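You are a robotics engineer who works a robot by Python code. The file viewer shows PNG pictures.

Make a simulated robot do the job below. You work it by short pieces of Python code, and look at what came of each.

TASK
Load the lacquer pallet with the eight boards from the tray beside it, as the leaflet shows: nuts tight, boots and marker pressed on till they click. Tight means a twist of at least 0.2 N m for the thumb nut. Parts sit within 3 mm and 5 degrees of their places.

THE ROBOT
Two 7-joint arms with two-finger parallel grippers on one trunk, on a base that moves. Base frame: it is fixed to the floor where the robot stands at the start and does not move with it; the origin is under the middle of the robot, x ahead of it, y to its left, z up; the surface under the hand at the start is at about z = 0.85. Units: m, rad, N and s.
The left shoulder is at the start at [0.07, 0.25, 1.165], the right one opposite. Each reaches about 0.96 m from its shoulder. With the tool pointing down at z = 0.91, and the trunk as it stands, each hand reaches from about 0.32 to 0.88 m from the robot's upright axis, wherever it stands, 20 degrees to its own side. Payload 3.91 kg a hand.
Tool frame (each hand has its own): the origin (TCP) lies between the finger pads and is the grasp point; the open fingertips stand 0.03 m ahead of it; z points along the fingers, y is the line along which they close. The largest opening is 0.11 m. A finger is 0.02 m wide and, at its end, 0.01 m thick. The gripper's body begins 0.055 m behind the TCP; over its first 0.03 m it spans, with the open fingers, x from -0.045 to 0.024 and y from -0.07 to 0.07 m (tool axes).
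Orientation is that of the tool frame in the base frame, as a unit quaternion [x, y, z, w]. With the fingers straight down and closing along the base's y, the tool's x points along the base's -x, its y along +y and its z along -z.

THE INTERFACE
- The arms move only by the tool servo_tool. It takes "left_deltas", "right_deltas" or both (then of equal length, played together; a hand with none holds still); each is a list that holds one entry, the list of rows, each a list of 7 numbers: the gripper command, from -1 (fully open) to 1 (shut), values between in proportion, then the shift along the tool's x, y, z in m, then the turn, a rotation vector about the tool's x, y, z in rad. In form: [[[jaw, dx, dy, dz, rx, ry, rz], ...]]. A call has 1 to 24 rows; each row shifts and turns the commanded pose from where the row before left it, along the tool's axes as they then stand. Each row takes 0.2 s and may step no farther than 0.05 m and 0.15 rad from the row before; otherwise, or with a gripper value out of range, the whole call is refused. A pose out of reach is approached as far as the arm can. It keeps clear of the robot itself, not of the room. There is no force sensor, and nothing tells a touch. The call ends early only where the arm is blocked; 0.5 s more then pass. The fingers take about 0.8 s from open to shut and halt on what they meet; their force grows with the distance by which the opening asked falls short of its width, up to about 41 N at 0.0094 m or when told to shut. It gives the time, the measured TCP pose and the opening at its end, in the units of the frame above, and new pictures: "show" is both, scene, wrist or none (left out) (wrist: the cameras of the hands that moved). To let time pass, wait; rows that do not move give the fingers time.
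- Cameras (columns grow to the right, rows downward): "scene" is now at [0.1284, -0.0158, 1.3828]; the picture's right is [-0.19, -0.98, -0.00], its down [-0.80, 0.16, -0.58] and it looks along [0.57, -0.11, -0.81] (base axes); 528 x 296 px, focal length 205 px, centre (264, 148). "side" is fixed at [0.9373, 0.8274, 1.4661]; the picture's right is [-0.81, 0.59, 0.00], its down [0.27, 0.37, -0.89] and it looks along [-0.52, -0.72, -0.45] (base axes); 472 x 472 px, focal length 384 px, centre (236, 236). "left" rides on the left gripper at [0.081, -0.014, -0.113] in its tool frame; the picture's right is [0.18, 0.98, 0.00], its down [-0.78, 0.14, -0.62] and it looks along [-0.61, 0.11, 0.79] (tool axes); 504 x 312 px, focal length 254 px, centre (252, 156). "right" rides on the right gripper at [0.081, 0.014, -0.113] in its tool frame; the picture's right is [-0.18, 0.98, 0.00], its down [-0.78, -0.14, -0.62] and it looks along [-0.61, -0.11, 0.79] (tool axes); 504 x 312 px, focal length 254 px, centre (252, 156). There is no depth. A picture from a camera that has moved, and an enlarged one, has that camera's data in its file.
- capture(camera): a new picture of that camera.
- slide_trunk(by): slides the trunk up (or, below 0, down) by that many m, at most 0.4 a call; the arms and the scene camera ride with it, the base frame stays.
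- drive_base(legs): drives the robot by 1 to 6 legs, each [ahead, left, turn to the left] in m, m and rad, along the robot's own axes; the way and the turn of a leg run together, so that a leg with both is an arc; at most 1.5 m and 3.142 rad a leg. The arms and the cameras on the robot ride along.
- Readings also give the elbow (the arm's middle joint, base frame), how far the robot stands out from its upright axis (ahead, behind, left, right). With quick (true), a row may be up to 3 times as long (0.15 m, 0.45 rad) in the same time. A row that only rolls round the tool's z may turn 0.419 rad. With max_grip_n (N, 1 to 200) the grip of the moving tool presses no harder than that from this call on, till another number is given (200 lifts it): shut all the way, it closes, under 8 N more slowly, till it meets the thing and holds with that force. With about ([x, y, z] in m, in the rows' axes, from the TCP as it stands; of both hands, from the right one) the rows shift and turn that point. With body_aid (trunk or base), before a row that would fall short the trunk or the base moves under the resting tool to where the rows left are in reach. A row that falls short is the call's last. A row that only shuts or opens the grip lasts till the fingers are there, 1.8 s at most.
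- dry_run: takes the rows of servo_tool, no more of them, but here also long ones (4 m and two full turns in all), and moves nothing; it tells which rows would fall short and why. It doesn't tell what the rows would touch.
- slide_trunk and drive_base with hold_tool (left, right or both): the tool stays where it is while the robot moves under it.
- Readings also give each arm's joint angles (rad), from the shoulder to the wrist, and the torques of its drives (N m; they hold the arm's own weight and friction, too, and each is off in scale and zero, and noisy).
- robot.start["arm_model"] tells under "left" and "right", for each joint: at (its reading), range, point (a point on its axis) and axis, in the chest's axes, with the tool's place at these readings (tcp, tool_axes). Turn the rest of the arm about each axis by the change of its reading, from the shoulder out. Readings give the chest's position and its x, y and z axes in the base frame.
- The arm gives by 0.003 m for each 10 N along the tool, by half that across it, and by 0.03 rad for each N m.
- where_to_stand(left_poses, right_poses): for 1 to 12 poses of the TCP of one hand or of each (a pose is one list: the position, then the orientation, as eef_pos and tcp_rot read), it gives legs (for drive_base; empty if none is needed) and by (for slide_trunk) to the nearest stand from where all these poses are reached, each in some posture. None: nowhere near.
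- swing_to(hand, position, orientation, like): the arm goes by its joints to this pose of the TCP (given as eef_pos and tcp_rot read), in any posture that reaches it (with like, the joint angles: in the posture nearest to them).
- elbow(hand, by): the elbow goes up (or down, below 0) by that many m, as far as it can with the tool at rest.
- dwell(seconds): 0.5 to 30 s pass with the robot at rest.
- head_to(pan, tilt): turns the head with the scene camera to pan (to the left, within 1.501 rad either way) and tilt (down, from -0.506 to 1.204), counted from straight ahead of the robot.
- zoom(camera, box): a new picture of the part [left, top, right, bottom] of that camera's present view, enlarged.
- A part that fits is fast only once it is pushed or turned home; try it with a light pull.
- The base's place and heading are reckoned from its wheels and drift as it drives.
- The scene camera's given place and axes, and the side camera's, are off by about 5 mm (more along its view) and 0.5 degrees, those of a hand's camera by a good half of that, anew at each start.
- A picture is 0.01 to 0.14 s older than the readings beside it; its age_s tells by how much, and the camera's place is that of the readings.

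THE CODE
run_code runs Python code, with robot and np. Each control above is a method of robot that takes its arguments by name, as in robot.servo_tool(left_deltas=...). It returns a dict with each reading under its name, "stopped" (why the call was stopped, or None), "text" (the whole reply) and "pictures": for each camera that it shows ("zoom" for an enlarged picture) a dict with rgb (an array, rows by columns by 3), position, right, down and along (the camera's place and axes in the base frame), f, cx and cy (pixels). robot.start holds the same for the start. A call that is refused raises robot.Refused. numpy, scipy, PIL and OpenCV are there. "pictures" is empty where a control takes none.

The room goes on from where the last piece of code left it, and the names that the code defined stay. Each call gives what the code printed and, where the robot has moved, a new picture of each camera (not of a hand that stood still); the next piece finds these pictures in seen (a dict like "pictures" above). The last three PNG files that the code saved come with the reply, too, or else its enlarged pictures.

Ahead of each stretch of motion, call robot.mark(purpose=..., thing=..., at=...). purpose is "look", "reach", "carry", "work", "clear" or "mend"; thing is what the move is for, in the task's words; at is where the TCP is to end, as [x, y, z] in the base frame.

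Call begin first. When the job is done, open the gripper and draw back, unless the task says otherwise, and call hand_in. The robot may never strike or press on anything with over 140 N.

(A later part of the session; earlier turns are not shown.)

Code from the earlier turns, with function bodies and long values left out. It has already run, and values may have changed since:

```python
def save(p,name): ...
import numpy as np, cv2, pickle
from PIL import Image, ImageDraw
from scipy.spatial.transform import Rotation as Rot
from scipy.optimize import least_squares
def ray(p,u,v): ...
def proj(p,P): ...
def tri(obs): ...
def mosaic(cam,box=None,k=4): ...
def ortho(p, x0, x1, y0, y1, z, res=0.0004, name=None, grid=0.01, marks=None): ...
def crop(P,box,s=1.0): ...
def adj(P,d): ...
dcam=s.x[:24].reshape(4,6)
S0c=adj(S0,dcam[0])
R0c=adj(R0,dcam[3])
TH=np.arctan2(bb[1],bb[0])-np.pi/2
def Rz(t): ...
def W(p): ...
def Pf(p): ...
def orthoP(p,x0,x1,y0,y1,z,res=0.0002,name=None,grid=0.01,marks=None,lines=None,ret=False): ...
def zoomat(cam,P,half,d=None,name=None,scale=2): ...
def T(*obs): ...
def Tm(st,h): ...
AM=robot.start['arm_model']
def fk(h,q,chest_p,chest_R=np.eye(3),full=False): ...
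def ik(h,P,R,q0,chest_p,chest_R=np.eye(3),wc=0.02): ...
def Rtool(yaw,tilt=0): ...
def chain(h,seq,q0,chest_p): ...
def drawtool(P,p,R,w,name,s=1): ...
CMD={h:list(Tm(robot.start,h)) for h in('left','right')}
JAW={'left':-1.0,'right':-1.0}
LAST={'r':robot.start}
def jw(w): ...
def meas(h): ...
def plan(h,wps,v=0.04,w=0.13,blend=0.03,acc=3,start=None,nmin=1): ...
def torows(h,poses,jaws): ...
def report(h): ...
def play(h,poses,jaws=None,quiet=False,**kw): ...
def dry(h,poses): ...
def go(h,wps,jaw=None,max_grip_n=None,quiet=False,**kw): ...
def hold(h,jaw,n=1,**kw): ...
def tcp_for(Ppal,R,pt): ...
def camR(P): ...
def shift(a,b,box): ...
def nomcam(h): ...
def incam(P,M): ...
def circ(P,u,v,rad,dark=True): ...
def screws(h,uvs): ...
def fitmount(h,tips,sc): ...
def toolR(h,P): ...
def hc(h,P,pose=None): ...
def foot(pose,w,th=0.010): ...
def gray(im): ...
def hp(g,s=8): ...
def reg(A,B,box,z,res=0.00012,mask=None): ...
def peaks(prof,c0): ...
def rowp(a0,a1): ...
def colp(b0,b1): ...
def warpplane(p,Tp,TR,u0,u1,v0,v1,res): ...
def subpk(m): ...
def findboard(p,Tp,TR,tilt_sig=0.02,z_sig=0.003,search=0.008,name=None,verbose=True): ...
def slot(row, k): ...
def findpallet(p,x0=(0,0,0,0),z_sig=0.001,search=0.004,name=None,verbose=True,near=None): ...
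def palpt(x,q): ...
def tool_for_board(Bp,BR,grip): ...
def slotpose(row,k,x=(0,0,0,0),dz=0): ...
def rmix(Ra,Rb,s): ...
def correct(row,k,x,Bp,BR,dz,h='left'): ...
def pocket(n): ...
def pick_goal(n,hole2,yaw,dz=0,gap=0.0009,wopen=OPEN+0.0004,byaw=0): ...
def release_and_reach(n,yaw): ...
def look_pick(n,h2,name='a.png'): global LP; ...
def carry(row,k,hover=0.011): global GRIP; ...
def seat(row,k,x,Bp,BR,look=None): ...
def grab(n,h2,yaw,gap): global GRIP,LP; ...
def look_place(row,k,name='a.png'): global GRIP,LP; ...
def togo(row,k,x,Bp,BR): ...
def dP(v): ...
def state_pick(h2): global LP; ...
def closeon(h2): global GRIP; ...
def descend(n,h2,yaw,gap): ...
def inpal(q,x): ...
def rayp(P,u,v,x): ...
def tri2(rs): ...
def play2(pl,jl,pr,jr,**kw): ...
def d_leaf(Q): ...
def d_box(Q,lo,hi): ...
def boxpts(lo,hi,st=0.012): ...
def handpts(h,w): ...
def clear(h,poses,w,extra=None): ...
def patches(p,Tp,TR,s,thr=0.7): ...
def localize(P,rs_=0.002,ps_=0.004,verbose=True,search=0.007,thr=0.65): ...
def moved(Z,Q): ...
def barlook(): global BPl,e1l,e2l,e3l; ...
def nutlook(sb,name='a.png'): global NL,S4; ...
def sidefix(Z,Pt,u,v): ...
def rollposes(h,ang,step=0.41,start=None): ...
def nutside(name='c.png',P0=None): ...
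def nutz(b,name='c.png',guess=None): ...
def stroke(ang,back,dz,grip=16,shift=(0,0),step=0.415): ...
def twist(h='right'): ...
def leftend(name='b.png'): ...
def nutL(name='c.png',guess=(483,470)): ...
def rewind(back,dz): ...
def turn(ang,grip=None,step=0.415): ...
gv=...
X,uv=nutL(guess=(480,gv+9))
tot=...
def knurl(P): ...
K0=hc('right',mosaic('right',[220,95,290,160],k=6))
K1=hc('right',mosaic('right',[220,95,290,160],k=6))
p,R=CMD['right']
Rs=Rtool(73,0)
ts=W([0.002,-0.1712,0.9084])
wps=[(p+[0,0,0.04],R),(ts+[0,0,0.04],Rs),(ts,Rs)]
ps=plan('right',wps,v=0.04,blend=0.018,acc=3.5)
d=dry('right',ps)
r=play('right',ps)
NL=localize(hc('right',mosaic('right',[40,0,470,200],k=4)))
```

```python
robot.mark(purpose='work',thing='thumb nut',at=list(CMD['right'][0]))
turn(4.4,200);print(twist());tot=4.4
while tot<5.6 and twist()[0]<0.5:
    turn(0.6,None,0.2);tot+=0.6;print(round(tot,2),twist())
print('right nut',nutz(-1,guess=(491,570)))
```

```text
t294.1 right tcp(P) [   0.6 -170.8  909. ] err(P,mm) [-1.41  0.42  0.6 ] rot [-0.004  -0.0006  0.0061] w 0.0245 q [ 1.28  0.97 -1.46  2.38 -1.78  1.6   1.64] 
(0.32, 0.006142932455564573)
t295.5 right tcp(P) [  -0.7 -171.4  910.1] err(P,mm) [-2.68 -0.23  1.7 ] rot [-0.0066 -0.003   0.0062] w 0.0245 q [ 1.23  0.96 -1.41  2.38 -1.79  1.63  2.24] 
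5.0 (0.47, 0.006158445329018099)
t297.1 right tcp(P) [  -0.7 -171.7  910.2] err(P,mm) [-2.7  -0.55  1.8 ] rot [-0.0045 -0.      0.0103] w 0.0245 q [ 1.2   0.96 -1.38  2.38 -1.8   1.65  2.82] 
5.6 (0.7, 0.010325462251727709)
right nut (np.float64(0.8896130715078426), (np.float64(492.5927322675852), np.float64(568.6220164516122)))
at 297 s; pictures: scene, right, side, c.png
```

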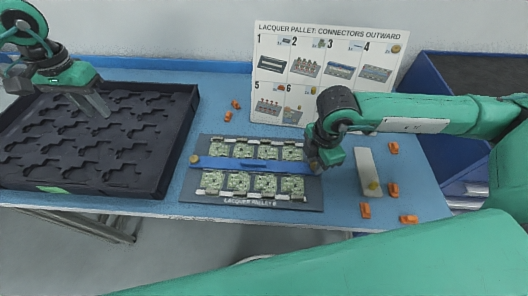

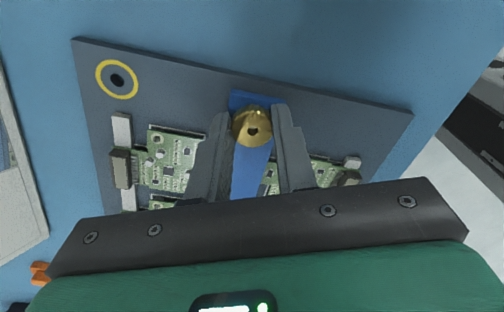

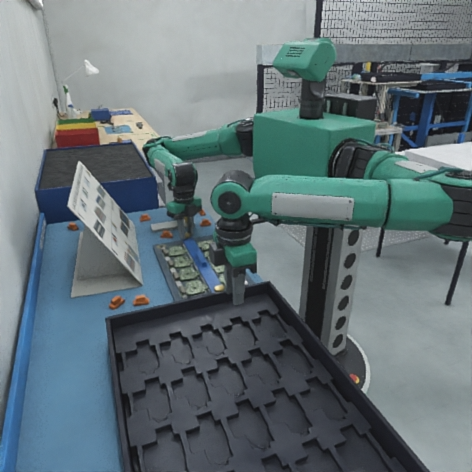

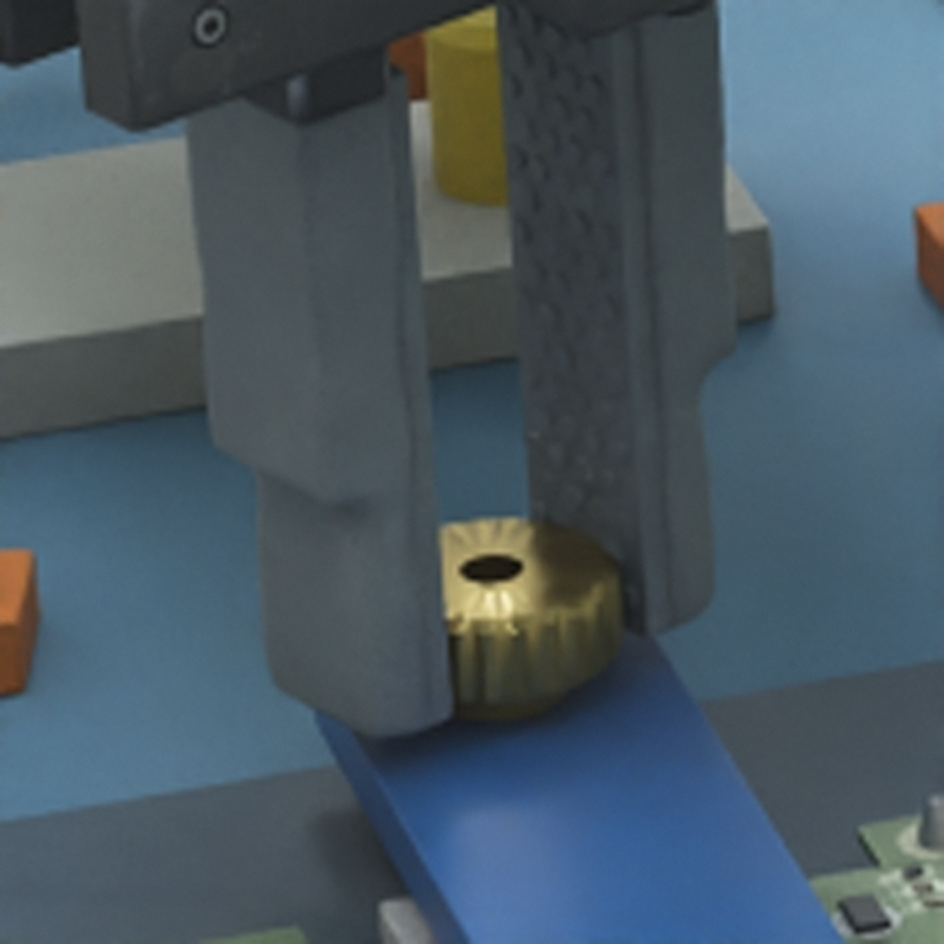

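```python
from scipy.spatial import ConvexHull
SPH=np.array([[np.cos(a)*np.cos(b),np.sin(a)*np.cos(b),np.sin(b)] for a in np.linspace(0,np.pi/2,4) for b in np.linspace(0,np.pi/2,4)])
def rbox(hx,hy,z0,z1,r):
    out=[]
    for sx in(1,-1):
        for sy in(1,-1):
            for sz,z in((1,z1),(-1,z0)):
                out.append(np.array([sx*(hx-r),sy*(hy-r),z-sz*r])+SPH*[sx,sy,sz]*r)
    return np.vstack(out)
BD=np.array([0.021,0.0095,0.009,0.0125,0.0055,0.021,0.0005,0.0015])
def bootshapes(D): return [rbox(D[0],D[1],0,D[2],abs(D[6])),rbox(D[3],D[4],D[2]-0.004,D[5],abs(D[7]))]
def sdist(P,shapes,Tp,TR,uv):
    ds=[]
    for S in shapes:
        eq=ConvexHull(proj(P,Tp+S@TR.T)).equations;ds.append((uv@eq[:,:2].T+eq[:,2]).max(1))
    return np.min(ds,0)
def orange(im):
    f=cv2.GaussianBlur(im.astype(np.float32),(0,0),0.8);return (f[...,0]-0.5*f[...,1]-0.5*f[...,2]-8)/(f.sum(2)/3+25)
def contourpts(P,Tp,TR,shapes,margin=0.008,score=orange,thr=0.16,occ=None,n=260):
    im=np.asarray(P['rgb']).astype(np.uint8);sc=np.linalg.norm(Tp-P['position'])/P['f']
    uvm=proj(P,Tp+np.vstack(shapes)@TR.T);m=margin/sc
    l,t=np.maximum(0,(uvm.min(0)-m).astype(int));r_,b=np.minimum([im.shape[1],im.shape[0]],(uvm.max(0)+m).astype(int))
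    if r_-l<8 or b-t<8: return np.zeros((0,2))
    sub=im[t:b,l:r_];s=score(sub);K=3
    su=cv2.resize(s,None,fx=K,fy=K,interpolation=cv2.INTER_CUBIC)
    mk=((su>thr)&(cv2.resize(sub.sum(2).astype(np.float32),None,fx=K,fy=K)>15)).astype(np.uint8)
    cs,_=cv2.findContours(mk,cv2.RETR_EXTERNAL,cv2.CHAIN_APPROX_NONE);cs=[c for c in cs if len(c)>60]
    if not cs: return np.zeros((0,2))
    uv=(np.vstack(cs)[:,0].astype(float)+0.5)/K
    ok=(uv[:,0]>2)&(uv[:,1]>2)&(uv[:,0]<r_-l-2)&(uv[:,1]<b-t-2);uv=uv[ok]+[l,t]
    if occ is not None:
        for S in occ:
            S=S[(S-P['position'])@P['along']>0.02]
            eq=ConvexHull(proj(P,S)).equations;uv=uv[(uv@eq[:,:2].T+eq[:,2]).max(1)>0.0006/sc]
    return uv[::max(1,len(uv)//n)]
def fitpose(views,Tp,TR,shapes,sig=(0.01,0.01,0.001,0.002,0.002,0.5),margin=0.008,verbose=True,name=None,**kw):
    """views: list of (picture, occluders)"""
    Tp0=np.array(Tp,float);TR0=TR;x=np.zeros(6);sig=np.array(sig)
    def pose(x): return Tp0+dP(x[:3]),Rot.from_rotvec(dP(x[3:])).as_matrix()@TR0
    for it,fs in enumerate((0.002,0.0005,0.00015)):
        if it<2: U=[contourpts(P,*pose(x),shapes,margin if it==0 else 0.003,occ=occ,**kw) for P,occ in views]
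        def rs(x):
            T_,R_=pose(x);r=[]
            for (P,_),uv in zip(views,U):
                if len(uv): r.append(sdist(P,shapes,T_,R_,uv)*np.linalg.norm(T_-P['position'])/P['f']/fs)
            return np.r_[np.concatenate(r),x/sig*3]
        s_=least_squares(rs,x,loss='cauchy',x_scale=[.001]*3+[.03]*3,diff_step=None,max_nfev=40);x=s_.x
    T_,R_=pose(x);Rp=Rz(TH).T@R_;f=s_.fun[:-6]
    if verbose: print(' fit: n %s inl %.2f med %.2f pos %s yaw %.1f tilt %s'%([len(u) for u in U],np.mean(np.abs(f)<2.5),np.median(np.abs(f))*0.15,np.round(Pf(T_)*1000,2),np.degrees(np.arctan2(Rp[1,0],Rp[0,0])),np.round(Rp[:2,2],3)))
    if name: showfit([v[0] for v in views],U,T_,R_,shapes,name)
    return T_,R_,U
def showfit(Ps,U,T_,R_,shapes,name,size=420):
    ims=[]
    for P,uv in zip(Ps,U):
        c=proj(P,T_+R_@[0,0,0.008]);hw=0.034*P['f']/((T_-P['position'])@P['along']);s=size/(2*hw)
        M=np.array([[s,0,-(c[0]-hw)*s+0.5*s-0.5],[0,s,-(c[1]-hw)*s+0.5*s-0.5]])
        I=Image.fromarray(cv2.warpAffine(np.asarray(P['rgb']).astype(np.uint8),M,(size,size),flags=cv2.INTER_CUBIC));d=ImageDraw.Draw(I)
        for S in shapes:
            q=proj(P,T_+S@R_.T);q=(q[ConvexHull(q).vertices]-(c-hw))*s;d.line([tuple(x) for x in np.vstack([q,q[:1]])],fill=(255,255,255))
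        for q in (uv[::3]-(c-hw))*s: d.point(tuple(q),fill=(0,255,0));d.point((q[0]+1,q[1]),fill=(0,255,0))
        ims.append(np.array(I))
    im=np.hstack(ims)
    if name=='ret': return im
    Image.fromarray(im).save(name)
ZT=0.8505
BOOT0={'L1':(0.188,0.112,-5),'L2':(0.247,0.071,35),'R1':(0.051,-0.247,-14),'R2':(0.099,-0.429,3),'R3':(-0.044,-0.386,-1),'R4':(-0.106,-0.297,0),'R5':(-0.126,-0.397,90),'R6':(0.362,-0.451,55)}
rows=[]
for n,(a,b,y) in BOOT0.items(): rows.append(orthoP(S0c if n!='R6' else R0c,a-0.035,a+0.035,b-0.035,b+0.035,0.858,res=0.0002,ret=True))
Image.fromarray(np.vstack([np.hstack(rows[:4]),np.hstack(rows[4:])])).save('a.png')
```

```text
at 297 s; pictures: a.png
```

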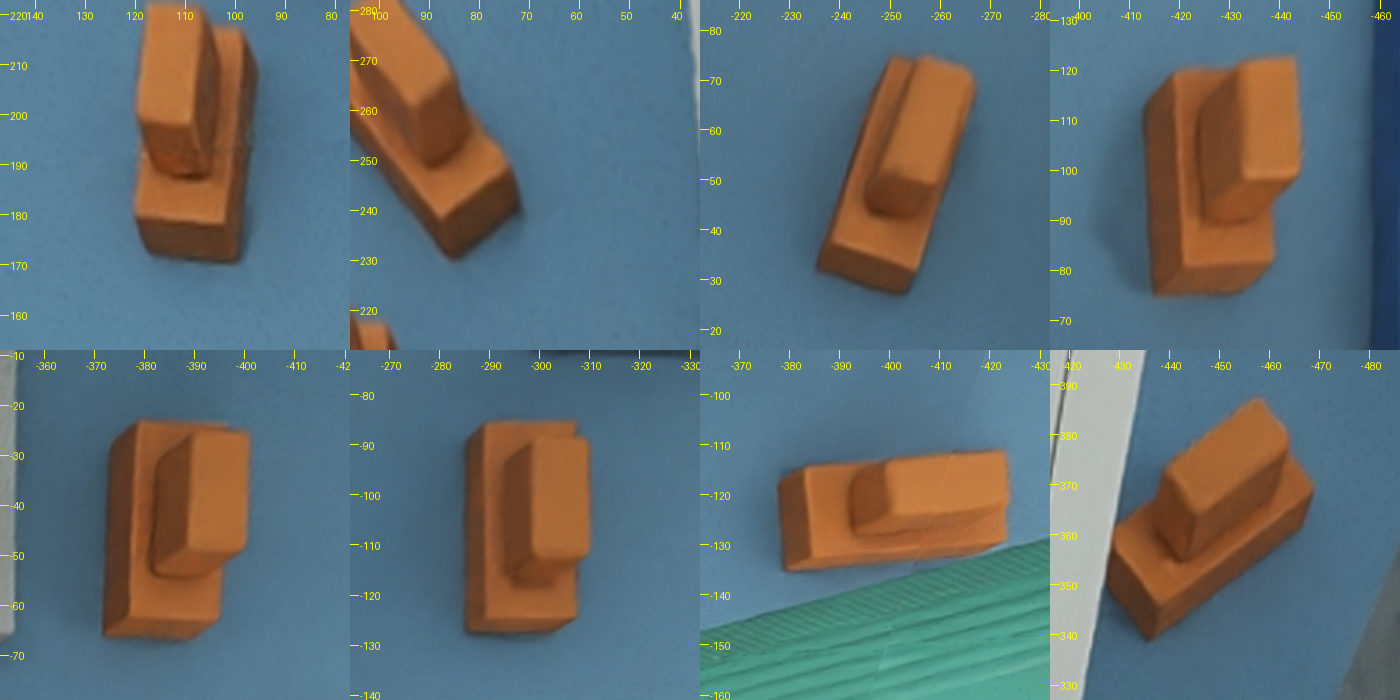

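```python
import inspect
S=robot.capture(camera='scene')['pictures']['scene'];save(crop(S,[0,0,528,296],2),'s.png')
D=robot.capture(camera='side')['pictures']['side'];save(crop(D,[0,0,472,472],2),'d.png')
```

```text
at 297 s; pictures: s.png, d.png
```

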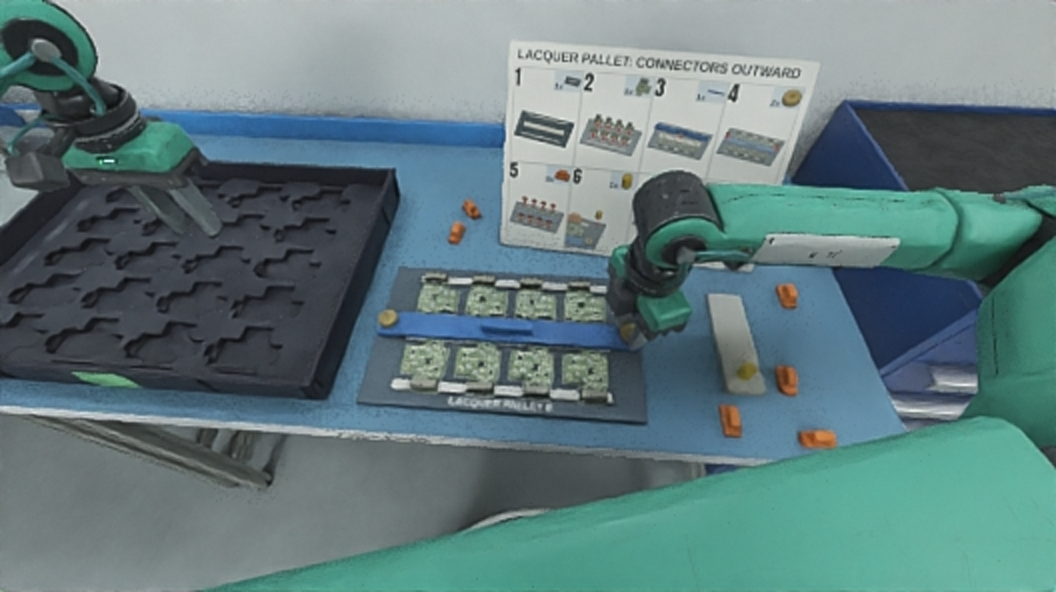

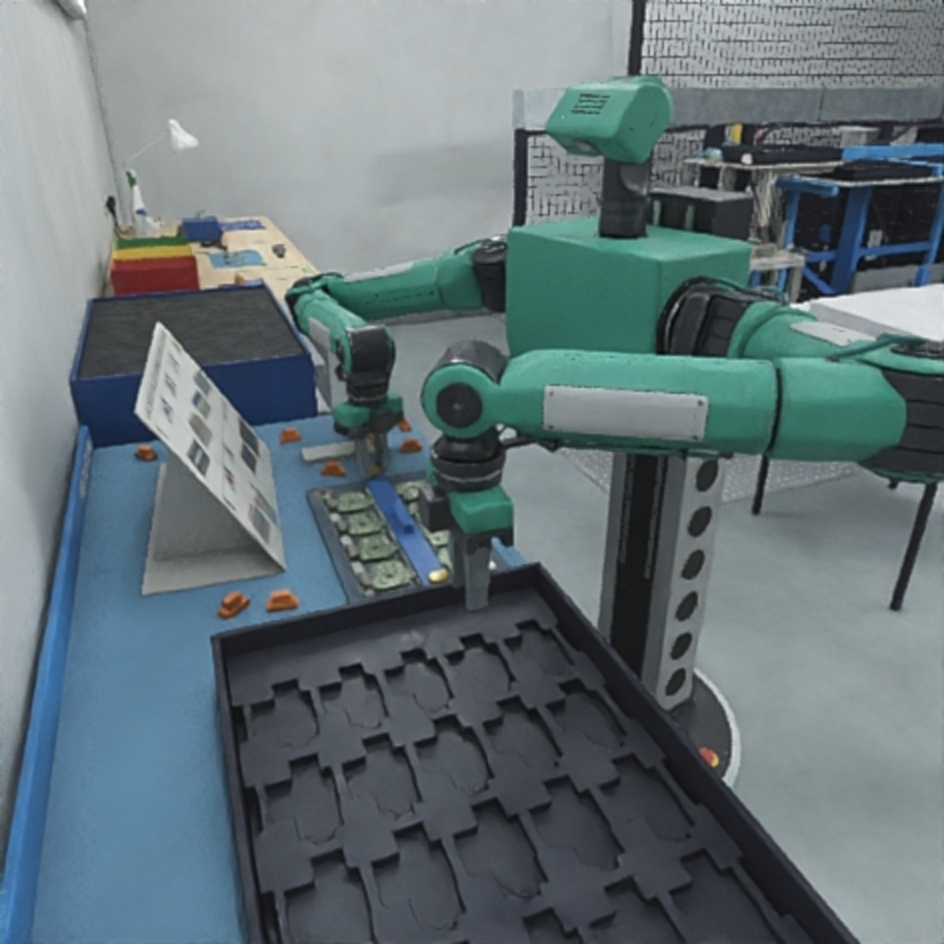

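```python
Z=robot.zoom(camera='scene',box=[245,75,333,125])['pictures']['zoom'];save(crop(Z,[0,0,528,296],2),'a.png')
Z=robot.zoom(camera='scene',box=[345,180,433,230])['pictures']['zoom'];save(crop(Z,[0,0,528,296],2),'b.png')
Z=robot.zoom(camera='side',box=[92,268,171,347])['pictures']['zoom'];save(crop(Z,[0,0,472,472],2),'c.png')
print(CMD['right'][0],JAW, Pf(CMD['left'][0]))
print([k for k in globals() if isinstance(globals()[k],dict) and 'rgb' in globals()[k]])
```

```text
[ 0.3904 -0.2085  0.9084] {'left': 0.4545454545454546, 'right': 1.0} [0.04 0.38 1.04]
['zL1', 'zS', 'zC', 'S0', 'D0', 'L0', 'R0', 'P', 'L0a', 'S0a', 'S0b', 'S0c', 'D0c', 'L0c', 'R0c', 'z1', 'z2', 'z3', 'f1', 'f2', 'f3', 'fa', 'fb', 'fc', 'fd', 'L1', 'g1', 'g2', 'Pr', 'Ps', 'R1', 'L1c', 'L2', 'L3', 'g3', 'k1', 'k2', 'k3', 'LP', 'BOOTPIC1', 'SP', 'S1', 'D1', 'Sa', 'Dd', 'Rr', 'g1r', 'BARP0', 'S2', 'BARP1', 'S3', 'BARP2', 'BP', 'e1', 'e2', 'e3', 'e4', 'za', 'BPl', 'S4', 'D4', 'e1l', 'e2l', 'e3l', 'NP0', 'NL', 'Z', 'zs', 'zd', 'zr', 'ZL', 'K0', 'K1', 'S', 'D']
at 297 s; pictures: a.png, b.png, c.png
```

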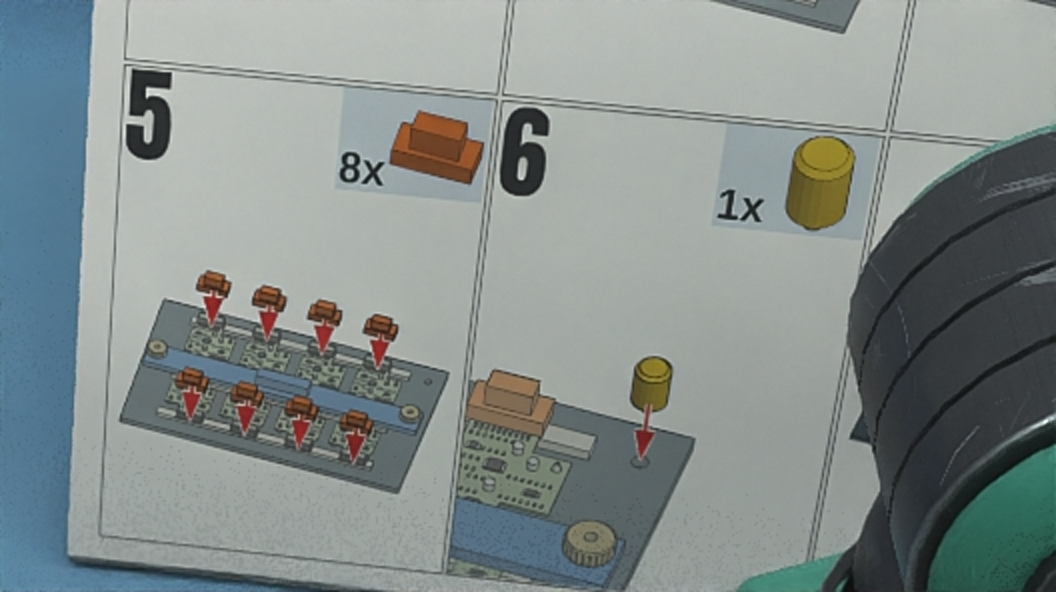

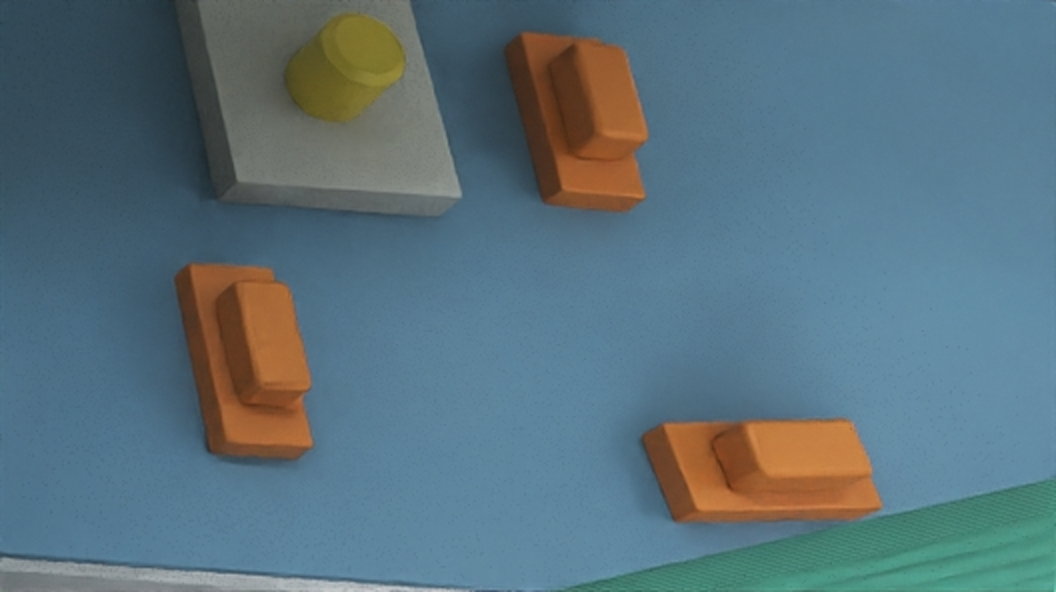

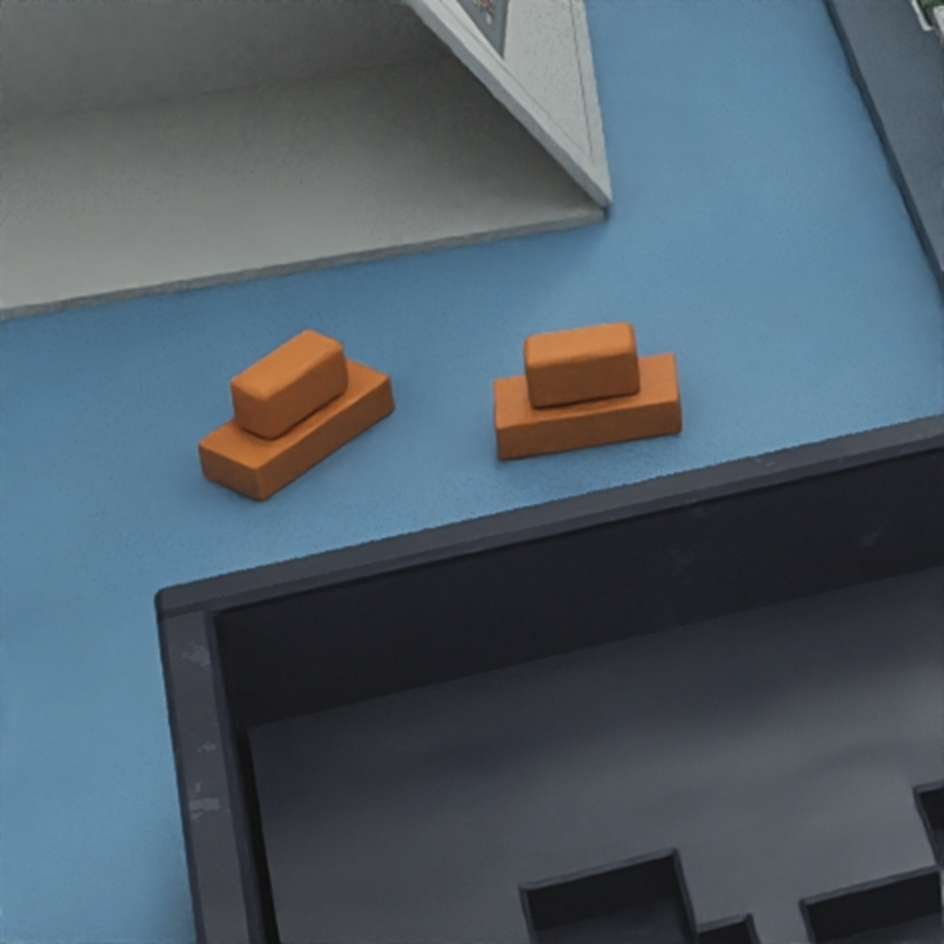

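```python
QS=localize(adj(mosaic('scene',[170,120,340,220],k=6),dcam[0]),rs_=0.001,ps_=0.002,thr=0.55)
QD=localize(adj(mosaic('side',[140,225,260,310],k=6),dcam[1]),rs_=0.0005,ps_=0.002,thr=0.5)
SL=moved(adj(mosaic('scene',[210,88,254,130],k=6),dcam[0]),QS)
SR=moved(adj(mosaic('scene',[345,130,430,232],k=6),dcam[0]),QS)
DL=moved(adj(mosaic('side',[95,280,165,320],k=6),dcam[1]),QD)
DR=moved(adj(mosaic('side',[55,200,220,245],k=6),dcam[1]),QD)
BOOT0.update({'L1':(0.196,0.108,-5),'L2':(0.258,0.093,37),'R1':(0.052,-0.250,-19),'R5':(-0.123,-0.402,93),'R6':(0.361,-0.449,-52)})
def bpose(k):
    a,b,y=BOOT0[k];return W([a,b,ZT]),Rz(TH+np.radians(y))
BS=bootshapes(BD)
ims=[];BF={}
for k,vs in [('L1',[SL,DL]),('L2',[SL,DL]),('R2',[SR,DR]),('R3',[SR,DR]),('R4',[SR,DR]),('R5',[SR])]:
    print(k,end='')
    T_,R_,U=fitpose([(v,None) for v in vs],*bpose(k),BS,sig=(0.01,0.01,0.002,0.002,0.002,0.5))
    BF[k]=(T_,R_,vs,U)
    im=showfit(vs,U,T_,R_,BS,'ret',size=300)
    if im.shape[1]==300: im=np.hstack([im,im*0])
    ims.append(im)
Image.fromarray(np.vstack([np.hstack(ims[i:i+2]) for i in (0,2,4)])).save('a.png')
```

```text
loc: boards 8 n 184 rms 0.10 shift [ 0.17 -0.63 -0.73] rot [ 0.0011 -0.0006  0.0011] 
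 loc: boards 8 n 121 rms 0.12 shift [-0.06  0.8  -3.77] rot [-0.0029 -0.0004 -0.    ] 
L1 fit: n [264, 281] inl 0.59 med 0.21 pos [200.13 110.11 850.04] yaw -5.6 tilt [-0.001 -0.026]
L2 fit: n [457, 365] inl 0.55 med 0.29 pos [259.83  92.29 849.36] yaw 35.4 tilt [0.063 0.084]
R2 fit: n [330, 270] inl 0.55 med 0.30 pos [  99.58 -427.74  850.11] yaw -2.2 tilt [ 0.11  -0.017]
R3 fit: n [262, 263] inl 0.43 med 0.67 pos [ -33.47 -397.23  831.27] yaw -2.7 tilt [-0.001 -0.093]
R4 fit: n [278, 267] inl 0.64 med 0.15 pos [-106.28 -297.96  849.9 ] yaw -0.4 tilt [0.013 0.   ]
R5 fit: n [292] inl 0.85 med 0.10 pos [-114.39 -416.54  829.08] yaw 95.2 tilt [-0. -0.]
at 297 s; pictures: a.png
```

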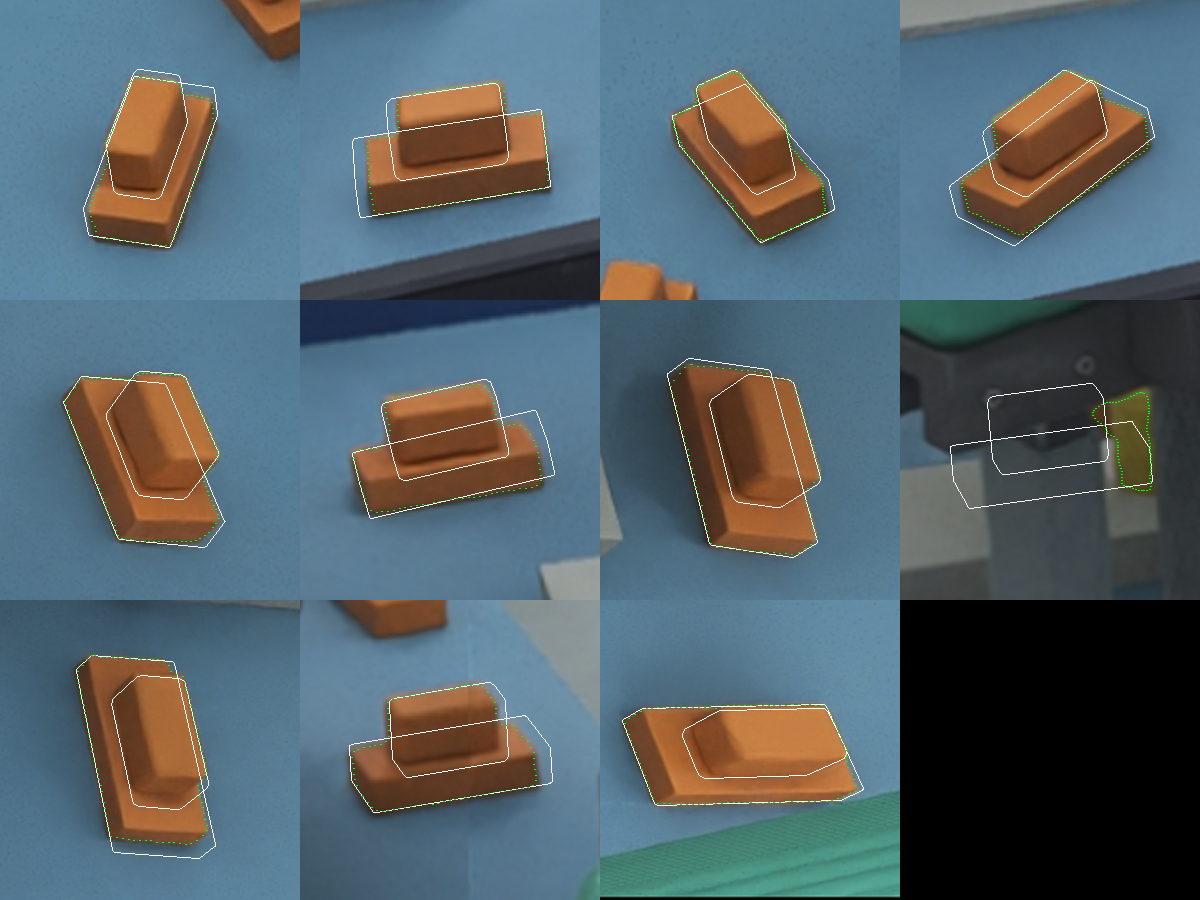

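```python
def rob(r,c=1.0): return np.sign(r)*c*np.sqrt(np.log1p((r/c)**2))
def fitpose(views,Tp,TR,shapes,sig=(0.01,0.01,0.001,0.002,0.002,0.5),margin=0.008,verbose=True,name=None,**kw):
    """views: list of (picture, occluders)"""
    Tp0=np.array(Tp,float);TR0=TR;x=np.zeros(6);sig=np.array(sig);sc=np.array([.001]*3+[.03]*3)
    def pose(x): return Tp0+dP(x[:3]),Rot.from_rotvec(dP(x[3:])).as_matrix()@TR0
    for it,fs in enumerate((0.002,0.0005,0.00015)):
        if it<2: U=[contourpts(P,*pose(x),shapes,margin if it==0 else 0.003,occ=occ,**kw) for P,occ in views]
        def rs(y):
            x=(y-10)*sc;T_,R_=pose(x);r=[]
            for (P,_),uv in zip(views,U):
                if len(uv): r.append(sdist(P,shapes,T_,R_,uv)*np.linalg.norm(T_-P['position'])/P['f']/fs)
            return np.r_[rob(np.concatenate(r)),x/sig*3]
        s_=least_squares(rs,x/sc+10,diff_step=1e-4,max_nfev=40);x=(s_.x-10)*sc
    T_,R_=pose(x);Rp=Rz(TH).T@R_;f=s_.fun[:-6]
    if verbose: print(' fit: n %s inl %.2f med %.2f pos %s yaw %.1f tilt %s'%([len(u) for u in U],np.mean(np.abs(f)<1.4),np.median(np.abs(f))*0.15,np.round(Pf(T_)*1000,2),np.degrees(np.arctan2(Rp[1,0],Rp[0,0])),np.round(Rp[:2,2],3)))
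    if name: showfit([v[0] for v in views],U,T_,R_,shapes,name)
    return T_,R_,U
items=[('L1',SL),('L1',DL),('L2',SL),('L2',DL),('R2',SR),('R2',DR),('R3',SR),('R4',SR),('R4',DR),('R5',SR)]
BOOT0['L1']=(0.199,0.110,-5);BOOT0['L2']=(0.259,0.092,36)
UU=[];X0=[]
for k,P in items:
    T_,R_,U=fitpose([(P,None)],*bpose(k),bootshapes([0.0195,0.009,0.009,0.0115,0.0055,0.021,0.0005,0.0015]),sig=(0.01,0.01,0.00002,0.0002,0.0002,0.5))
    UU.append(U[0]);Rp=Rz(TH).T@R_;X0+=[*(Pf(T_)[:2]*1000),np.degrees(np.arctan2(Rp[1,0],Rp[0,0]))]
def rs(x):
    BSx=bootshapes(x[:8]/1000);r=[]
    for i,((k,P),uv) in enumerate(zip(items,UU)):
        a,b,y=x[8+3*i:11+3*i];T_=W([a/1000,b/1000,ZT]);R_=Rz(TH+np.radians(y))
        r.append(sdist(P,BSx,T_,R_,uv)*np.linalg.norm(T_-P['position'])/P['f']/0.00015)
    return rob(np.concatenate(r))
s_=least_squares(lambda y:rs(y-1000),np.r_[19.5,9,9,11.5,5.5,21,0.5,1.5,X0]+1000,diff_step=1e-6,max_nfev=30);x=s_.x-1000
print(np.round(x[:8],2),np.median(np.abs(s_.fun))*0.15)
for i,(k,P) in enumerate(items): print(k,np.round(x[8+3*i:11+3*i],1))
BD=x[:8]/1000;BS=bootshapes(BD)
ims=[showfit([P],[UU[i]],W([x[8+3*i]/1000,x[9+3*i]/1000,ZT]),Rz(TH+np.radians(x[10+3*i])),BS,'ret',size=300) for i,(k,P) in enumerate(items)]
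Image.fromarray(np.vstack([np.hstack(ims[:5]),np.hstack(ims[5:])])).save('a.png')
```

```text
fit: n [264] inl 0.86 med 0.11 pos [198.29 109.51 850.5 ] yaw -5.3 tilt [0. 0.]
 fit: n [281] inl 0.71 med 0.11 pos [198.76 111.09 850.5 ] yaw -5.8 tilt [ 0. -0.]
 fit: n [457] inl 0.70 med 0.14 pos [258.95  92.99 850.5 ] yaw 37.5 tilt [-0.  0.]
 fit: n [365] inl 0.68 med 0.17 pos [259.4   95.05 850.5 ] yaw 38.1 tilt [-0. -0.]
 fit: n [330] inl 0.74 med 0.12 pos [ 100.16 -427.1   850.5 ] yaw 2.5 tilt [ 0. -0.]
 fit: n [270] inl 0.76 med 0.16 pos [ 101.77 -426.    850.5 ] yaw 0.7 tilt [0. 0.]
 fit: n [262] inl 0.84 med 0.14 pos [ -43.3  -385.48  850.5 ] yaw -2.9 tilt [ 0. -0.]
 fit: n [278] inl 0.84 med 0.11 pos [-104.94 -297.25  850.5 ] yaw -0.2 tilt [ 0. -0.]
 fit: n [267] inl 0.73 med 0.13 pos [-104.2 -296.3  850.5] yaw 0.5 tilt [ 0. -0.]
 fit: n [292] inl 0.89 med 0.12 pos [-121.56 -401.6   850.5 ] yaw 95.1 tilt [ 0. -0.]
[19.5   9.01  9.06 11.63  5.74 21.75  0.94  1.76] 0.09838566862997547
L1 [197.9 109.3  -5.6]
L1 [198.8 111.4  -5.9]
L2 [258.4  93.1  36.7]
L2 [259.4  95.3  37.9]
R2 [ 100.1 -426.9    2.8]
R2 [ 101.8 -425.2    1.3]
R3 [ -43.3 -385.2   -2.5]
R4 [-105.  -297.1    0.2]
R4 [-104.2 -295.6    0.4]
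R5 [-121.6 -401.6   94.7]
at 297 s; pictures: a.png
```

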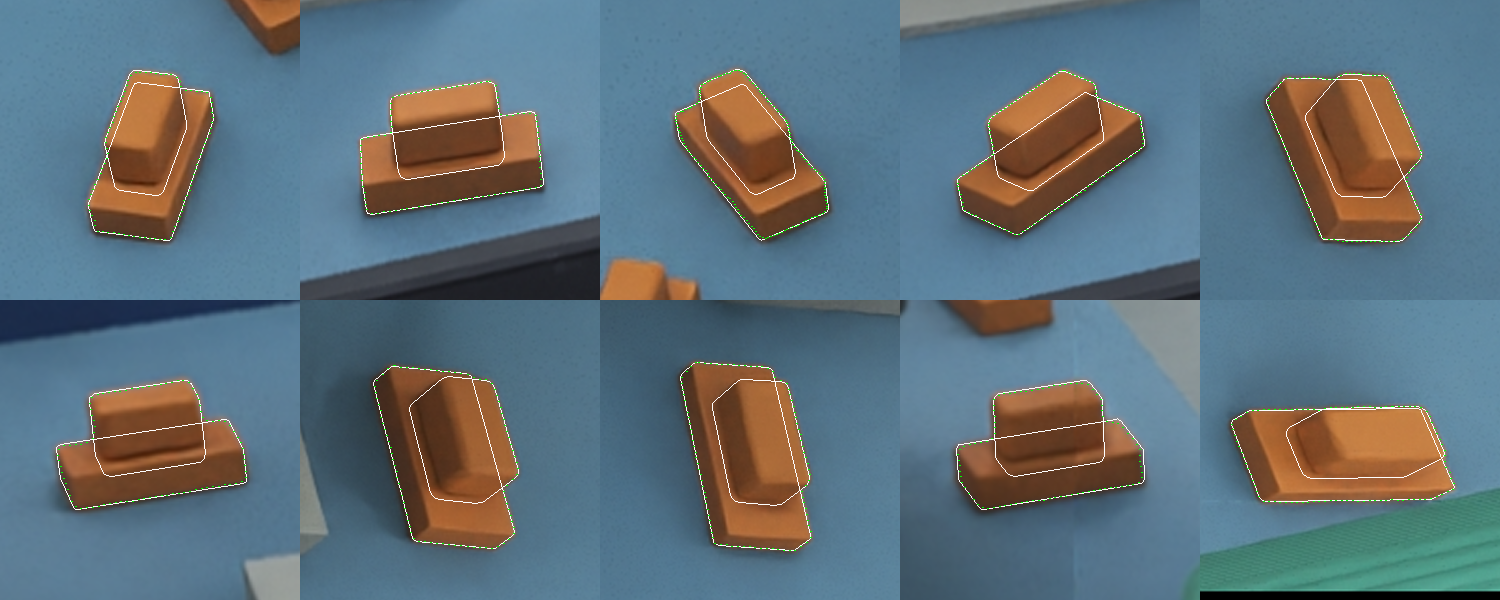

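```python
ZT=0.8498
BP_={}
ims=[]
for k,vs in [('L1',[SL,DL]),('L2',[SL,DL]),('R1',[DR]),('R2',[SR,DR]),('R3',[SR]),('R4',[SR,DR]),('R5',[SR]),('R6',[DR])]:
    print(k,end='')
    T_,R_,U=fitpose([(v,None) for v in vs],*bpose(k),BS,sig=(0.01,0.01,0.002 if len(vs)>1 else 0.00002,0.0002,0.0002,0.5))
    BP_[k]=(T_,R_)
    ims.append(showfit(vs,U,T_,R_,BS,'ret',size=250))
im=np.hstack(ims);Image.fromarray(np.vstack([im[:,:1500],im[:,1500:]])).save('a.png')
Z=robot.zoom(camera='side',box=[50,150,170,310])['pictures']['zoom'];save(crop(Z,[0,0,Z['rgb'].shape[1],Z['rgb'].shape[0]],2),'b.png')
```

```text
L1 fit: n [264, 281] inl 0.97 med 0.09 pos [198.75 109.71 849.35] yaw -5.8 tilt [ 0. -0.]
L2 fit: n [457, 365] inl 0.86 med 0.13 pos [259.52  93.43 849.31] yaw 37.5 tilt [0. 0.]
R1 fit: n [303] inl 0.85 med 0.11 pos [  54.35 -251.57  849.8 ] yaw -17.7 tilt [-0. -0.]
R2 fit: n [330, 270] inl 0.86 med 0.12 pos [ 101.06 -427.8   849.33] yaw 2.8 tilt [-0. -0.]
R3 fit: n [262] inl 0.99 med 0.08 pos [ -42.99 -385.69  849.8 ] yaw -2.4 tilt [-0.  0.]
R4 fit: n [278, 267] inl 0.87 med 0.11 pos [-104.65 -297.54  849.57] yaw 0.2 tilt [ 0. -0.]
R5 fit: n [292] inl 0.84 med 0.12 pos [-121.34 -402.16  849.8 ] yaw 94.6 tilt [0. 0.]
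R6 fit: n [511] inl 0.72 med 0.15 pos [ 363.81 -444.02  849.8 ] yaw -54.7 tilt [ 0. -0.]
at 297 s; pictures: a.png, b.png
```

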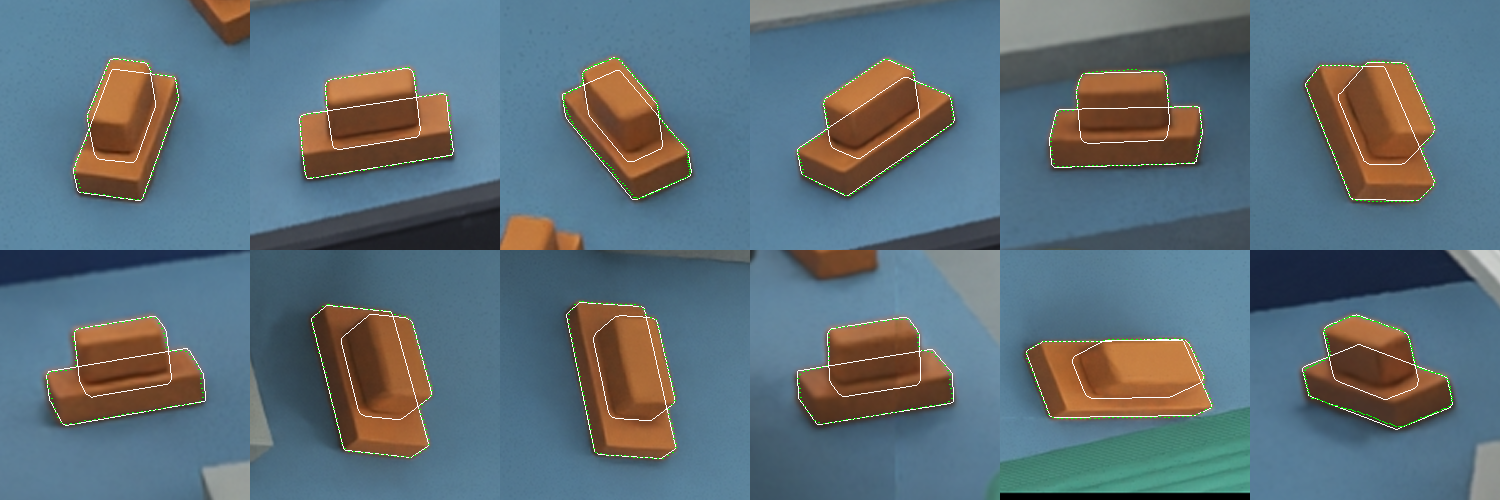

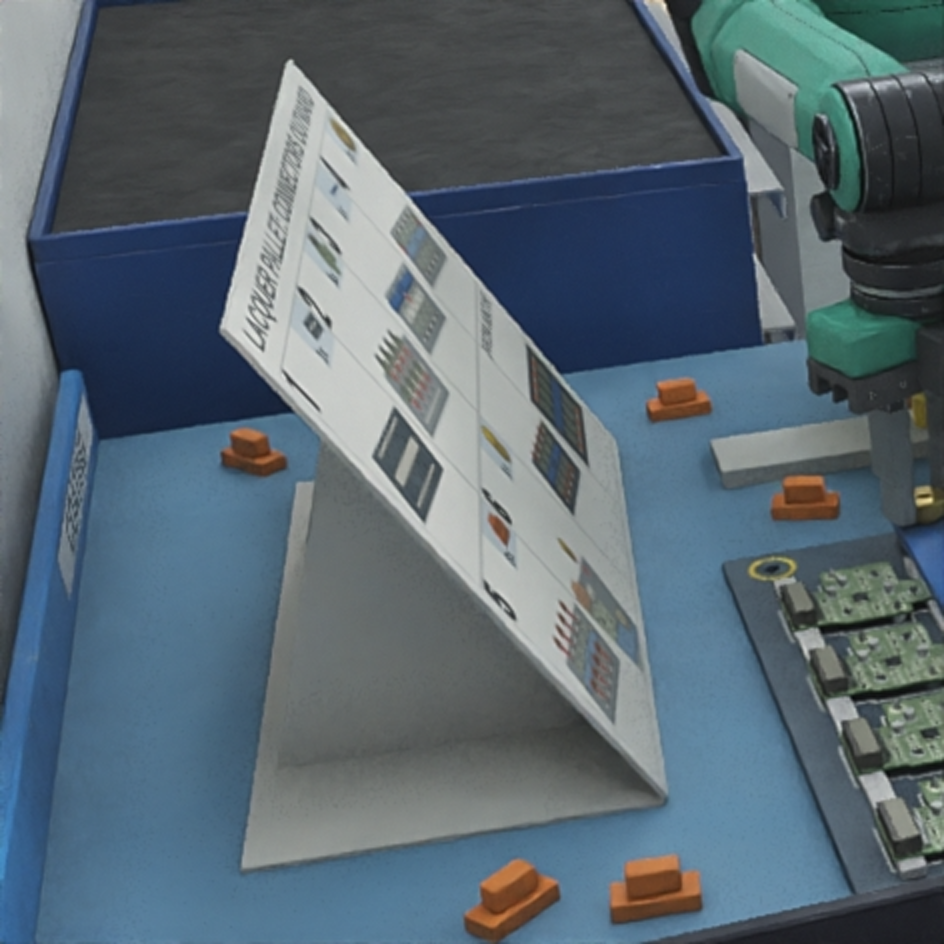

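```python
ZT=0.8494
r=LAST['r'];print([k for k in r.keys()])
cp=np.array(r['chest_position']) if 'chest_position' in r else None
print(cp, r['text'][:1500])
def byaw(R_):
    Rp=Rz(TH).T@R_;return np.degrees(np.arctan2(Rp[1,0],Rp[0,0]))
for k,vs in [('R1',[DR]),('R3',[SR]),('R5',[SR]),('R6',[DR])]:
    T_,R_,U=fitpose([(v,None) for v in vs],np.r_[BP_[k][0][:2],ZT],BP_[k][1],BS,sig=(0.01,0.01,0.00002,0.0002,0.0002,0.5));BP_[k]=(T_,R_)
print(AM['left']['range'],AM['right']['range'])
```

```text
['stopped', 'text', 'time', 'left_eef_pos', 'left_tcp_rot', 'left_grip_width', 'left_joint angles', 'left_joint torques', 'left_elbow', 'right_eef_pos', 'right_tcp_rot', 'right_grip_width', 'right_joint angles', 'right_joint torques', 'right_elbow', "right joints allow a turn about the tool's z of", 'trunk travel left (down, up)', 'robot x, y, heading', 'stands out', 'chest position', 'chest axes', 'head pan, tilt', 'pictures']
None time: 297.1
left_eef_pos: [0.5693, 0.3155, 1.0407]
left_tcp_rot: [0.132, 0.991, -0.002, -0.001]
left_grip_width: 0.03
left_joint angles: [1.852, 0.988, -1.763, 1.822, -1.408, 1.571, -2.585]
left_joint torques: [11.45, -3.02, 6.28, -0.72, -0.01, -0.16, -0.11]
left_elbow: [0.2984, 0.5742, 1.2291]
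right_eef_pos: [0.3877, -0.2083, 0.9102]
right_tcp_rot: [0.753, -0.658, 0.001, 0.002]
right_grip_width: 0.0245
right_joint angles: [1.196, 0.963, -1.377, 2.381, -1.805, 1.646, 2.822]
right_joint torques: [16.57, 4.52, 7.2, 1.69, -0.36, -0.44, 0.7]
right_elbow: [0.2976, -0.5666, 1.0821]
right joints allow a turn about the tool's z of: [0.175, -5.76]
trunk travel left (down, up): [-0.6, 0.34]
robot x, y, heading: [0.0015, -0.0012, 0.0]
stands out: [0.624, 0.29, 0.651, 0.641]
chest position: [0.0039, 0.0, 1.1665]
chest axes: [[1.0, 0.0, -0.0032], [0.0, 1.0, 0.0], [0.0032, 0.0, 1.0]]
head pan, tilt: [-0.194, 0.948]
 fit: n [303] inl 0.86 med 0.10 pos [  54.21 -252.36  849.4 ] yaw -17.7 tilt [-0. -0.]
 fit: n [262] inl 1.00 med 0.09 pos [ -42.8  -385.95  849.4 ] yaw -2.4 tilt [-0.  0.]
 fit: n [292] inl 0.79 med 0.12 pos [-121.2  -402.45  849.4 ] yaw 94.6 tilt [0. 0.]
 fit: n [511] inl 0.73 med 0.15 pos [ 363.88 -444.97  849.4 ] yaw -54.6 tilt [ 0. -0.]
[[-1.15192, 2.96706], [-0.40143, 2.56563], [-2.56563, 2.56563], [0.03491, 2.51327], [-2.86234, 2.86234], [-2.00713, 2.00713], [-3.00197, 3.00197]] [[-1.15192, 2.96706], [-0.40143, 2.56563], [-2.56563, 2.56563], [0.03491, 2.51327], [-2.86234, 2.86234], [-2.00713, 2.00713], [-3.00197, 3.00197]]
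at 297 s; pictures: none, as the robot has not moved
```

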